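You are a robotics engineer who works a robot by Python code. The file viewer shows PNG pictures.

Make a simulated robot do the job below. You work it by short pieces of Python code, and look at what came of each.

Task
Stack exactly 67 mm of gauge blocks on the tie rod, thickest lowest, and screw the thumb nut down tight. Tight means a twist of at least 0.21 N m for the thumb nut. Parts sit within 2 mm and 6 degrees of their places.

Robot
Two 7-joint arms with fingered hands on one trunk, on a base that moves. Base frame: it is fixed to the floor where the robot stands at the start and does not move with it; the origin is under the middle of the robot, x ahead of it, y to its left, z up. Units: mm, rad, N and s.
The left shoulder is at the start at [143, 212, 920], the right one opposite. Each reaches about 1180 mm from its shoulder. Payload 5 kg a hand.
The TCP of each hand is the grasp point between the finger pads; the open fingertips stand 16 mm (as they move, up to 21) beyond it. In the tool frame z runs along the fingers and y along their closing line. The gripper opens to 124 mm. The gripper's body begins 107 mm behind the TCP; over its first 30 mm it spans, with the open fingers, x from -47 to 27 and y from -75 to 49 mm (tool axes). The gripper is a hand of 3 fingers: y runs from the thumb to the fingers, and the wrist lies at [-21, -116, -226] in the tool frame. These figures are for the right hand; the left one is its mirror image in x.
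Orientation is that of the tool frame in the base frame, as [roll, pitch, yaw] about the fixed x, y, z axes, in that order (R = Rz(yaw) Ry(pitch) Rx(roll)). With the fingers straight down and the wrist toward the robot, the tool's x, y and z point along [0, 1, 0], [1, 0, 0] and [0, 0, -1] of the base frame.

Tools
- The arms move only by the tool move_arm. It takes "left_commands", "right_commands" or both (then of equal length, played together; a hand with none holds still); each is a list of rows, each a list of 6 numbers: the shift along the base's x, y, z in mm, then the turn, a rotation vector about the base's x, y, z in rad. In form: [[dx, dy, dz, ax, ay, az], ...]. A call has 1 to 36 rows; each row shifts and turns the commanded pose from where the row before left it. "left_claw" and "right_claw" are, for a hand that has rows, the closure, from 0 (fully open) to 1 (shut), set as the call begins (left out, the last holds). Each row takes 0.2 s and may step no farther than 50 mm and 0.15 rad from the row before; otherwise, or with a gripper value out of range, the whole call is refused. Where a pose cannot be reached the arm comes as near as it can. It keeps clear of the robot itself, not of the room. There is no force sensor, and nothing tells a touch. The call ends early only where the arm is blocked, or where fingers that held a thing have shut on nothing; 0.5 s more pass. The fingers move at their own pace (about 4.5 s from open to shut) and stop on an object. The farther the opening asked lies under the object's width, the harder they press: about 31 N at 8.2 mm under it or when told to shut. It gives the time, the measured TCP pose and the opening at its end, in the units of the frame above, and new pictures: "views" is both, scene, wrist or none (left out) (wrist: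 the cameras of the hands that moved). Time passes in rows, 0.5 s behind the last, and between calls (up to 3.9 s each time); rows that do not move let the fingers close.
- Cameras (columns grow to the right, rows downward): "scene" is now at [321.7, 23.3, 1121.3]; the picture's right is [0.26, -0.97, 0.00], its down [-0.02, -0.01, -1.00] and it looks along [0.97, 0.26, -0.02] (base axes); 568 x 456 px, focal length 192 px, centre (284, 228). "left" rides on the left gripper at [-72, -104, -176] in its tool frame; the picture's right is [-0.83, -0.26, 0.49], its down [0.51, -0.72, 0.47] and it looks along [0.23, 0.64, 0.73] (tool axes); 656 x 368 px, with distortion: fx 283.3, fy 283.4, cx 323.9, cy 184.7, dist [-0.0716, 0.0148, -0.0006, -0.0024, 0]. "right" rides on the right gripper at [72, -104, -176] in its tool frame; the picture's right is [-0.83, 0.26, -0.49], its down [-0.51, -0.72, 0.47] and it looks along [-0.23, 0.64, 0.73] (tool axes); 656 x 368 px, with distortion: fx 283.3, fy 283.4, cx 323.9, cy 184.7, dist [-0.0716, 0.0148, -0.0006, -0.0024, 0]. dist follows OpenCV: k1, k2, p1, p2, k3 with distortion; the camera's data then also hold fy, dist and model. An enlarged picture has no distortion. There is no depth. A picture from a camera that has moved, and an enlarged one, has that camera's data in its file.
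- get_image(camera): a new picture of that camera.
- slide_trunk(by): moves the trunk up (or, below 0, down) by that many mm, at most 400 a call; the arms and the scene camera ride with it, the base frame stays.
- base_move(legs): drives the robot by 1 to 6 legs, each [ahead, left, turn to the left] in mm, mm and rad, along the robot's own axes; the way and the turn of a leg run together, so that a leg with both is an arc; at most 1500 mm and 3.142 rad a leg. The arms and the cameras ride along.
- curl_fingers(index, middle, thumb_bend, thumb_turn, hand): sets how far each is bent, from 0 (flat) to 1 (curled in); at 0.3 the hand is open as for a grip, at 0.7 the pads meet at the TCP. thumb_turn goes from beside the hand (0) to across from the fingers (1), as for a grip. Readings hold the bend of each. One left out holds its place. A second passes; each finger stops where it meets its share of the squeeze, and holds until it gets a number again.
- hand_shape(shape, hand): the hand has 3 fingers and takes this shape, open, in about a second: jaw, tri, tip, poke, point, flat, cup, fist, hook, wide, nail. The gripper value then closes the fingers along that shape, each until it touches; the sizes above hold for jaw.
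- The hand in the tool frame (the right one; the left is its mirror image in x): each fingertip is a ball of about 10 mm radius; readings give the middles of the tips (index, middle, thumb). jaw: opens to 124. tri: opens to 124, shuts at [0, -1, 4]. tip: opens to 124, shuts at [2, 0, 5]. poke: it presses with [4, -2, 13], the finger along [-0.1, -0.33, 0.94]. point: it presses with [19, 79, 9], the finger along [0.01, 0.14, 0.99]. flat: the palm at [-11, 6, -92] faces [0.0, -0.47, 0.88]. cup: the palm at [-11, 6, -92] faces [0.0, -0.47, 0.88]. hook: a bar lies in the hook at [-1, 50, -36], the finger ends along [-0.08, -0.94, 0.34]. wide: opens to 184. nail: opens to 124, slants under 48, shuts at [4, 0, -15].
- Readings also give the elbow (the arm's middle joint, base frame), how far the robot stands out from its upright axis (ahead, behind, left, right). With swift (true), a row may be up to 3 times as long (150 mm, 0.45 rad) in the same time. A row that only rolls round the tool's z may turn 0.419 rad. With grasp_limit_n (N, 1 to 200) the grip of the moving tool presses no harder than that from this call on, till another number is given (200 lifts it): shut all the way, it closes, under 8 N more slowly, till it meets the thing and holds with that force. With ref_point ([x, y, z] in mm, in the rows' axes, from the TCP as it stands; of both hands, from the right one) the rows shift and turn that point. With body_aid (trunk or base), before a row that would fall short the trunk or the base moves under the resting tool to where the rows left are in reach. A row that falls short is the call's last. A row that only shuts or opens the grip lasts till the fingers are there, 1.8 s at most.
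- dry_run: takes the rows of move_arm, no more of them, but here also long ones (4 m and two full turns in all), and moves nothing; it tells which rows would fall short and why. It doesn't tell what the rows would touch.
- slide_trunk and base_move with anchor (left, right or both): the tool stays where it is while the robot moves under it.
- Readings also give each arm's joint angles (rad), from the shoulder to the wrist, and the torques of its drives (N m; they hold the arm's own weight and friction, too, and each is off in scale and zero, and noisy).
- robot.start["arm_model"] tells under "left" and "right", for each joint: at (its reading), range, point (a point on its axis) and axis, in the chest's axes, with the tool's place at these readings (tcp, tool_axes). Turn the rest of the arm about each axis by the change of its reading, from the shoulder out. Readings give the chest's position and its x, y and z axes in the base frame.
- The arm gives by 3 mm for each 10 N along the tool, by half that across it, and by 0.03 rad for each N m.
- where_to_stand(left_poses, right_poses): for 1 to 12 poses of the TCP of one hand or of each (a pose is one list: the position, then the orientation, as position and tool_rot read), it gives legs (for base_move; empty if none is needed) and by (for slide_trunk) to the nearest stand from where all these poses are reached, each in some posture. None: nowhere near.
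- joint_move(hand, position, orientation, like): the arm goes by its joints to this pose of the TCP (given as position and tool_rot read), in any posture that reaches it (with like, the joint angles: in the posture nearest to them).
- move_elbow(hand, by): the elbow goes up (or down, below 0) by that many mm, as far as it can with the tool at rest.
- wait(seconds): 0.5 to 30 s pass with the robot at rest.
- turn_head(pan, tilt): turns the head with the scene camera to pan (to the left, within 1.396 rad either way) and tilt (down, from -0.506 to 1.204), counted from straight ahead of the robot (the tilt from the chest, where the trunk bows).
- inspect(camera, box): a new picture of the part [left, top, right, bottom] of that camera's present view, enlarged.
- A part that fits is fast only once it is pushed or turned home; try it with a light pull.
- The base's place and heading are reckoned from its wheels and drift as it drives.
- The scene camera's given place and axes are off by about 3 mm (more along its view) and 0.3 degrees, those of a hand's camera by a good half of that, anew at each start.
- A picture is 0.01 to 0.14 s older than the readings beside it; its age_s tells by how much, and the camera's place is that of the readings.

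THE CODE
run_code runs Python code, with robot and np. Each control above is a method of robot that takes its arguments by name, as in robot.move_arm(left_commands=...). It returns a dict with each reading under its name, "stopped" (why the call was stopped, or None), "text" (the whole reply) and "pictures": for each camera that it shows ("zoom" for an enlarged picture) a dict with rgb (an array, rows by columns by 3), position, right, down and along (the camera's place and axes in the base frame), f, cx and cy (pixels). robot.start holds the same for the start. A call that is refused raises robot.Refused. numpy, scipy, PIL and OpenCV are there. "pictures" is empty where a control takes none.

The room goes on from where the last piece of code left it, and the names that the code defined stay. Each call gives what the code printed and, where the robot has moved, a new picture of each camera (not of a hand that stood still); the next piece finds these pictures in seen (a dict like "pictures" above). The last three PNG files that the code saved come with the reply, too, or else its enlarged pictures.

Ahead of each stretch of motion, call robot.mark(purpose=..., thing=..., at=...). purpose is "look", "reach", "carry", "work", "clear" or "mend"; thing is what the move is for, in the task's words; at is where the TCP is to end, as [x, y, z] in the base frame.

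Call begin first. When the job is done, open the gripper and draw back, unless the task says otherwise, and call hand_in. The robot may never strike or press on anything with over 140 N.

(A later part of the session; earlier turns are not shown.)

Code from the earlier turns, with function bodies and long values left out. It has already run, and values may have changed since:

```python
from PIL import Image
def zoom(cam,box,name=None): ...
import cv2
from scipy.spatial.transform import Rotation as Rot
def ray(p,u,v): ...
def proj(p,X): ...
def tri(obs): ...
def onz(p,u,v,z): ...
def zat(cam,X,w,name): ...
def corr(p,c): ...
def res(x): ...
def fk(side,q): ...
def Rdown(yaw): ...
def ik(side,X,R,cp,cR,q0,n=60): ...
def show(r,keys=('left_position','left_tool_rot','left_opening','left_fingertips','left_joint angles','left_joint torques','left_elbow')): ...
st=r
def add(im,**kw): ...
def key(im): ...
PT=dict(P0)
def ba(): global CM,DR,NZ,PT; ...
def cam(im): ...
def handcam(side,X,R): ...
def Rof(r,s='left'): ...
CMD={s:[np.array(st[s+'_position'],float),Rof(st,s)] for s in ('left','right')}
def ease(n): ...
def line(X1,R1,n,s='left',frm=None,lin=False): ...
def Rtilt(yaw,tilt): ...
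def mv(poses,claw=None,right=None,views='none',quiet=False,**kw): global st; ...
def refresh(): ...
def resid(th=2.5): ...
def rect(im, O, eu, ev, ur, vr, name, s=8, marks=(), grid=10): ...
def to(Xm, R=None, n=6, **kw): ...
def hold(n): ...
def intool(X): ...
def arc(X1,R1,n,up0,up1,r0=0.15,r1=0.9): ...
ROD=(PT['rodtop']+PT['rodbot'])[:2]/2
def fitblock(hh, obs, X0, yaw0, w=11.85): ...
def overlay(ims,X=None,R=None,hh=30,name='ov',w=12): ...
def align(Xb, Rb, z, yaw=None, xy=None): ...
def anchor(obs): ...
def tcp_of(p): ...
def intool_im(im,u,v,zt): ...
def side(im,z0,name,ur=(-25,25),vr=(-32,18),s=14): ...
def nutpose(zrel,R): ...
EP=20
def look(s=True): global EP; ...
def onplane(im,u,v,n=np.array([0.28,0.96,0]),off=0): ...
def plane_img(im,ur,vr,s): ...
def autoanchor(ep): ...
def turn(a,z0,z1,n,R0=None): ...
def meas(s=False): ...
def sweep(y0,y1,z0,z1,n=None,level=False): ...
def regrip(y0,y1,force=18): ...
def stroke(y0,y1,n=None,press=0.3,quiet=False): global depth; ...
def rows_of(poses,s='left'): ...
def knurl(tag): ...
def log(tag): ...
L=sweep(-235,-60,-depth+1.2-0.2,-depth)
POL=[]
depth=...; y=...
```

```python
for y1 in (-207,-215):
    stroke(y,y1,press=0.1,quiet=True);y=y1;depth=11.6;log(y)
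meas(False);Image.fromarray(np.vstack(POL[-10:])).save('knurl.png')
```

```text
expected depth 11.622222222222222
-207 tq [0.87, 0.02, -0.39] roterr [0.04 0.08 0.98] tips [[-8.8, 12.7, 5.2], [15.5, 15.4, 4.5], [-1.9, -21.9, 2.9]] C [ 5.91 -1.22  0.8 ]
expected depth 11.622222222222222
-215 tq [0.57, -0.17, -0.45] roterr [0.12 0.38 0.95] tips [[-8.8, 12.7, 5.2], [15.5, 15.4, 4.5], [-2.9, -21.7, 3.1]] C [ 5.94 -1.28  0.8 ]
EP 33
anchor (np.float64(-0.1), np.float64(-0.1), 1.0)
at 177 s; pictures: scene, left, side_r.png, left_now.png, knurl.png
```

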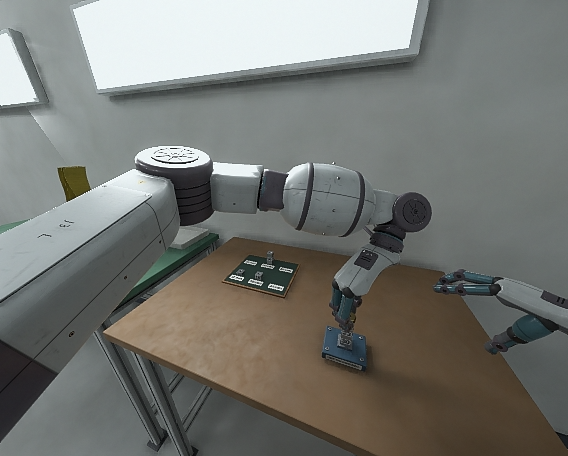

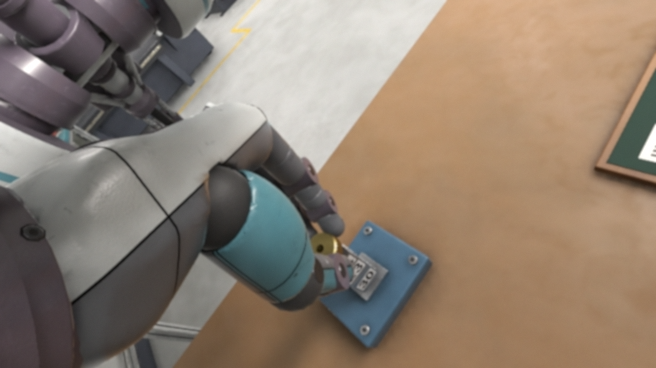

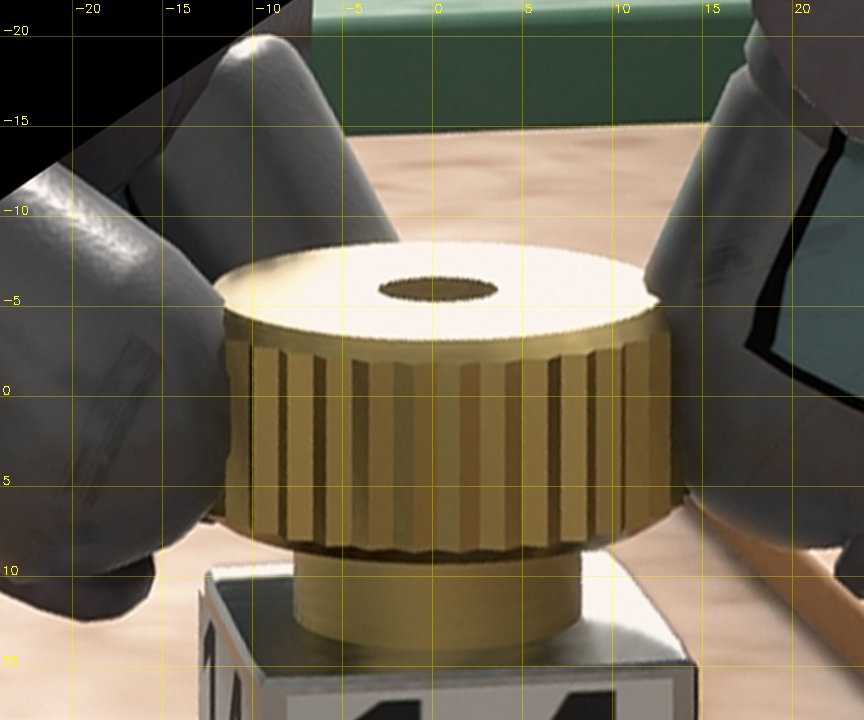

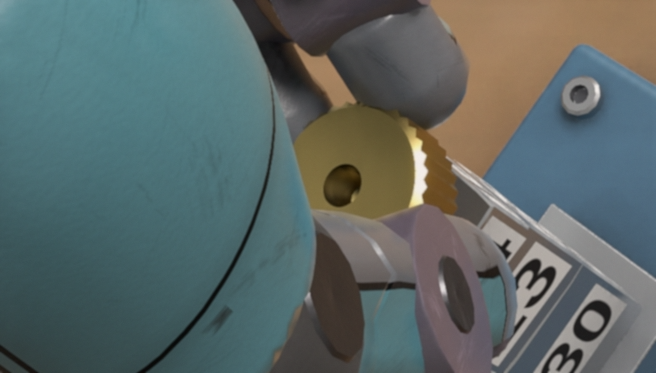

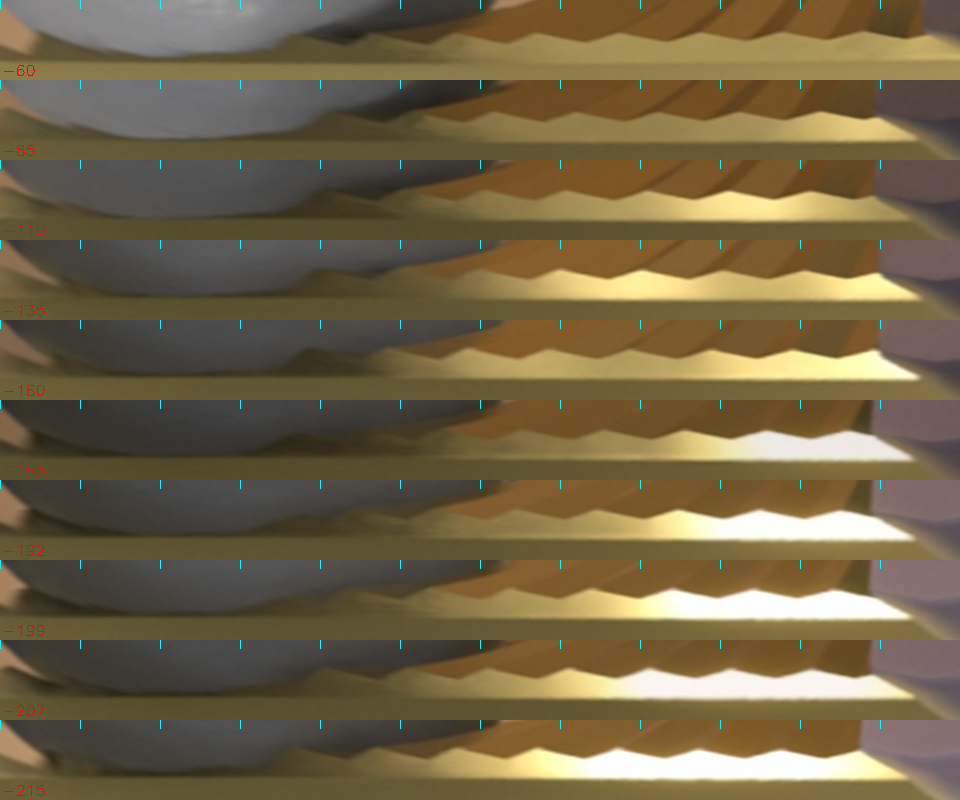

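```python
def jac(st):
    cR=np.array(st['chest axes']).T;cp=np.array(st['chest position']);x,Rr,P,A=fk('left',st['left_joint angles'])
    nut=x+Rr@[5,-1.5,5];return np.c_[np.cross(A,nut-P)@cR.T/1000,A@cR.T]
J=jac(st);print(J[4:].round(3))
u,s_,vt=np.linalg.svd(J[4:,:3]);w=u[:,2];w=w/(w@J[4:,5]);print('force-free mix of joints 5-7',w,s_)
free=np.mean([[1.5,0.67,-0.12],[1.05,-0.05,-0.24],[0.88,-0.67,-0.27]],0);tight=np.mean([[0.87,0.02,-0.39],[0.57,-0.17,-0.45]],0)
print('twist from torques',w@(tight-free))
zat('right',np.r_[ROD,925],125,f'r{EP}_g');zat('left',np.r_[ROD,915],110,f'l{EP}_g');
```

```text
[[-0.23 -0.08  0.06 -0.27  0.95  0.17]
 [ 0.04 -0.23 -0.09 -0.86 -0.31  0.41]
 [ 0.02  0.05  0.01  0.5  -0.34  0.8 ]]
force-free mix of joints 5-7 [0.11 0.19 1.14] [0.26 0.25 0.  ]
twist from torques -0.29652804778325403
at 177 s; pictures: r33_g.png, l33_g.png
```

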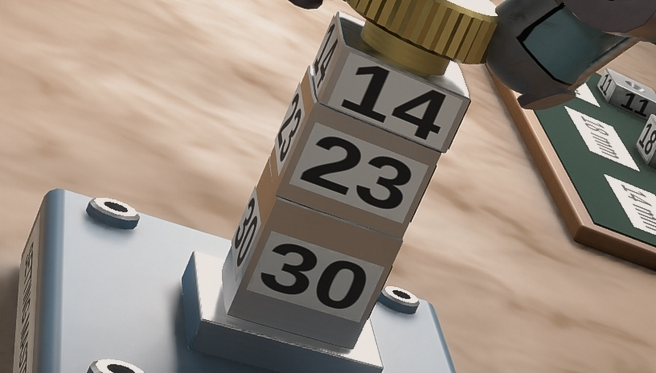

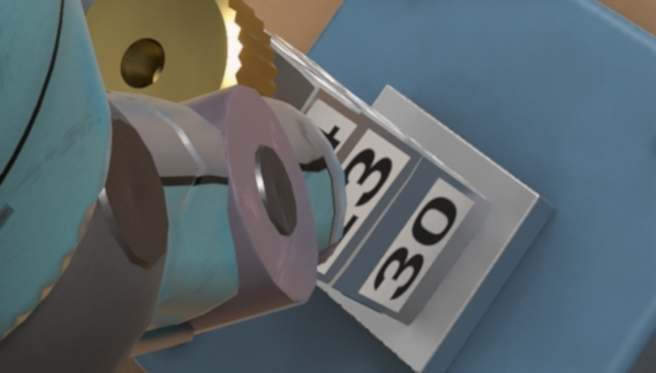

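```python
L=sweep(-215,-228,-11.7,-11.7,n=4)
robot.mark(purpose='work',thing='thumb nut',at=L[-1][0].tolist())
mv(hold(3)+L,claw=1.0,grasp_limit_n=29,quiet=True);y=-228;log(y)
tq_t=[st['left_joint torques']];Rt=[Rof(st),tcp_of(robot.get_image(camera='left')['pictures']['left'])[1]]
meas(False);Image.fromarray(np.vstack(POL[-5:])).save('knurl.png')
```

```text
-228 tq [0.62, -0.04, -0.48] roterr [0.07 0.14 0.89] tips [[-8.8, 14.7, 4.5], [15.0, 15.0, 4.9], [-2.3, -22.6, 2.3]] C [ 4.85 -0.9   0.8 ]
EP 34
anchor (np.float64(0.0), np.float64(0.0), 0.99)
at 179 s; pictures: scene, left, side_r.png, left_now.png, knurl.png
```

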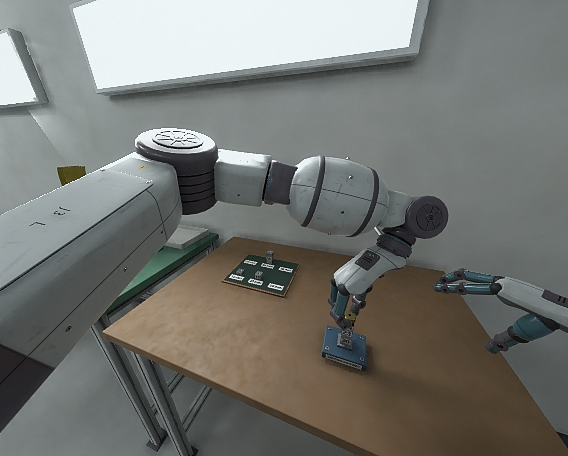

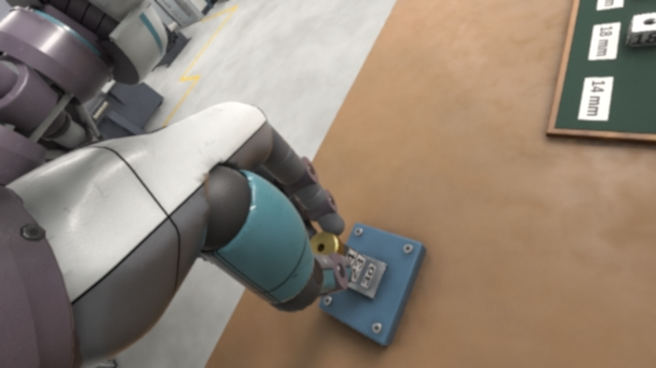

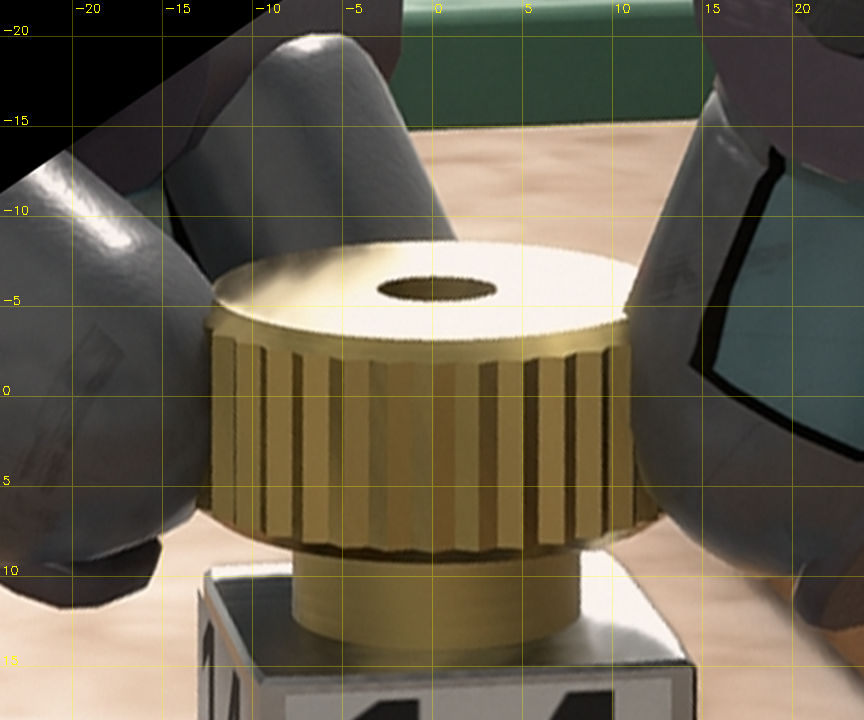

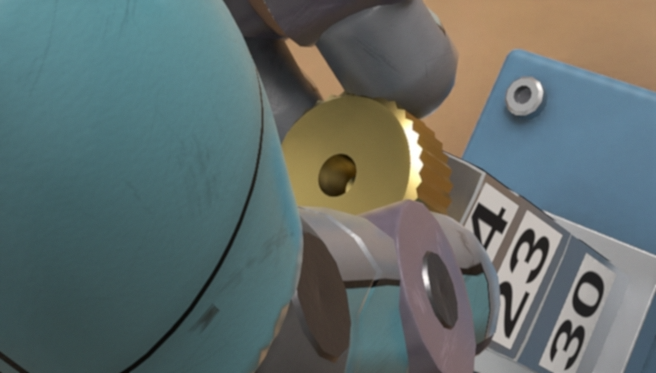

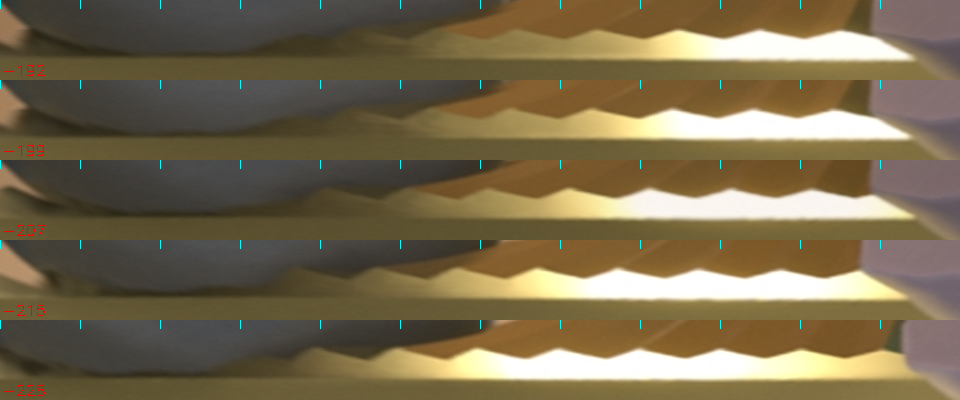

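```python
X0=CMD['left'][0].copy();END=np.array([790,60,1100.])
robot.mark(purpose='clear',thing='thumb nut',at=END.tolist())
J=jac(st);u,s_,vt=np.linalg.svd(J[4:,:3]);w=u[:,2]/(u[:,2]@J[4:,5])
mv(hold(1),claw=0.62,quiet=True)
Ru=[Rof(st),tcp_of(robot.get_image(camera='left')['pictures']['left'])[1]]
rhat=Ru[0]@np.array([-17,114,231.]);rhat/=np.linalg.norm(rhat)
tw1=-w@(np.array(tq_t[0][4:])-st['left_joint torques'][4:])
tw2=[Rot.from_matrix(a@b.T).as_rotvec()@rhat/rhat[2]/0.03 for a,b in zip(Rt,Ru)]
print(st['left_opening'],st['left_joint torques'],'twist by torques',tw1,'by spring-back',tw2)
if np.mean([tw1]+tw2)>0.27:
    L=arc(END,Rdown(np.radians(-180)),11,110,-20,r0=0.15,r1=1.0)
    d=robot.dry_run(left_commands=rows_of(L));print(d['text'])
    if 'every row' in d['text']: mv(L,claw=0.0)
EP+=1;refresh();print(autoanchor(EP))
zat('right',np.r_[ROD,930],160,f'r{EP}_g');side(f'r{EP}_g',890.8,'final_side',ur=(-30,30),vr=(-92,12),s=8);zat('scene',np.r_[ROD,925],66,f's{EP}_g');
```

```text
47.7 [61.24, 3.57, 12.31, -3.42, 0.45, -0.92, -0.06] twist by torques 0.31030685786933926 by spring-back [np.float64(0.4255632301026428), np.float64(0.5150383865717723)]
every row is in reach
left fingertips at the last pose, as now bent (base frame): [[758.0, 69.0, 1095.0], [758.0, 44.0, 1096.0], [826.0, 60.0, 1097.0]]
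t 183.0 stopped None
  left_position [790.3, 60.6, 1099.9]
  left_tool_rot [-3.139, -0.001, -1.569]
  left_opening 118.6
  left_fingertips [[-8.7, 71.2, 4.0], [16.0, 70.9, 5.1], [0.0, -72.7, 1.5]]
  left_joint angles [2.655, 0.499, -1.88, 1.667, 2.578, -1.787, -2.028]
  left_joint torques [56.46, 0.05, 12.35, -4.56, 0.84, -0.46, 0.0]
  left_elbow [666.3, 414.9, 1351.0]
  cmd [ 790.   60. 1100.] err [ 0.3  0.6 -0.1] [-0.06 -0.15  0.1 ]
(np.float64(-0.1), np.float64(-0.1), 1.0)
at 183 s; pictures: scene, left, r35_g.png, final_side.png, s35_g.png
```

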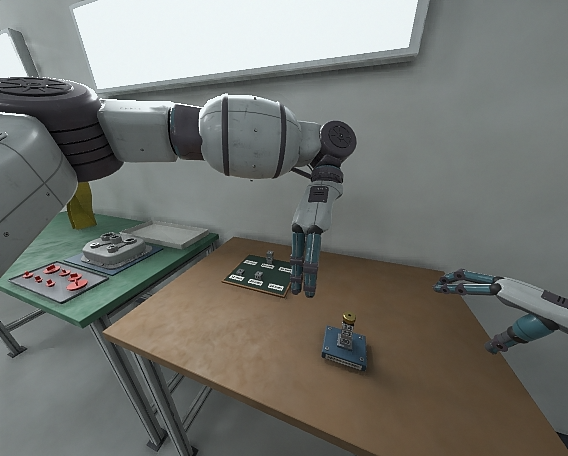

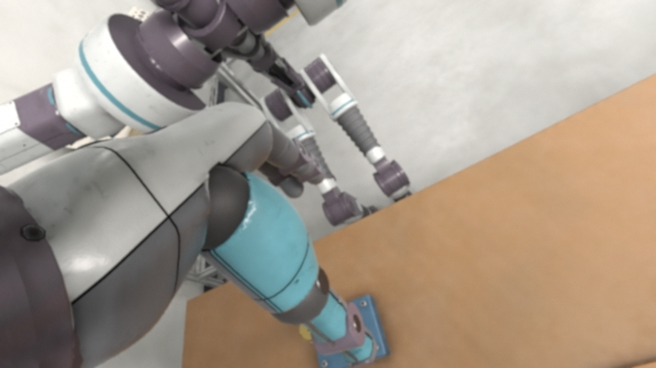

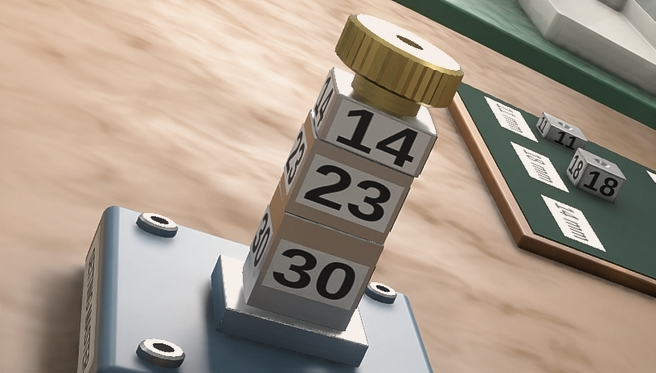

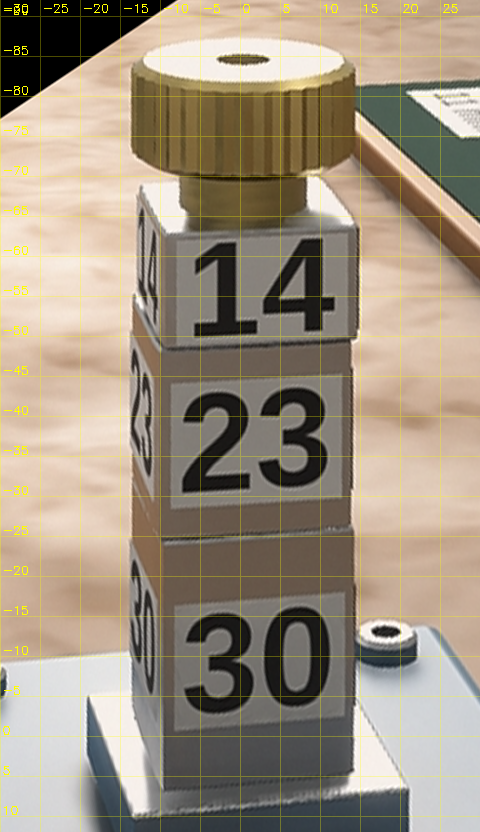

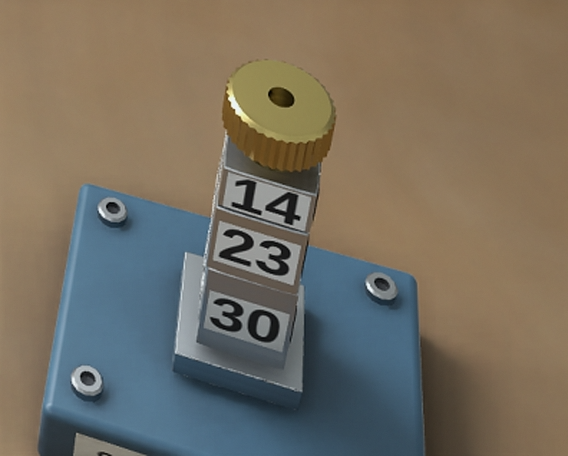

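```python
p=zat('scene',[1060,295,890],56,f's{EP}_t');I=p['rgb'].copy()
for n in ('h11','h18','h50'):
    u,v=proj(cam(f's{EP}_t'),PT[n])[0];cv2.circle(I,(int(u),int(v)),12,(255,0,0),1)
Image.fromarray(I).save('tray_final.png')
```

```text
at 183 s; pictures: s35_t.png, tray_final.png
```

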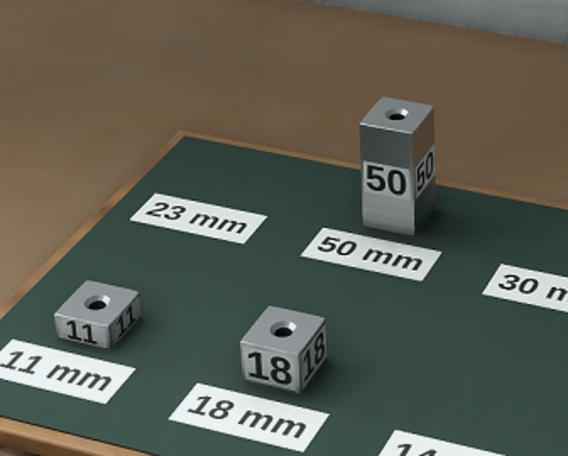

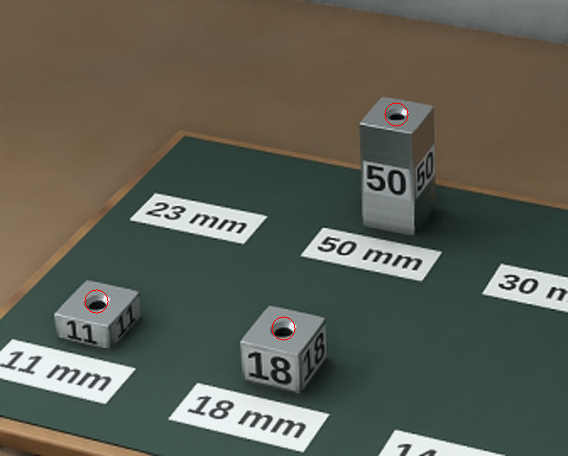

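Request:
hand_in()

```text
Handed in.
```

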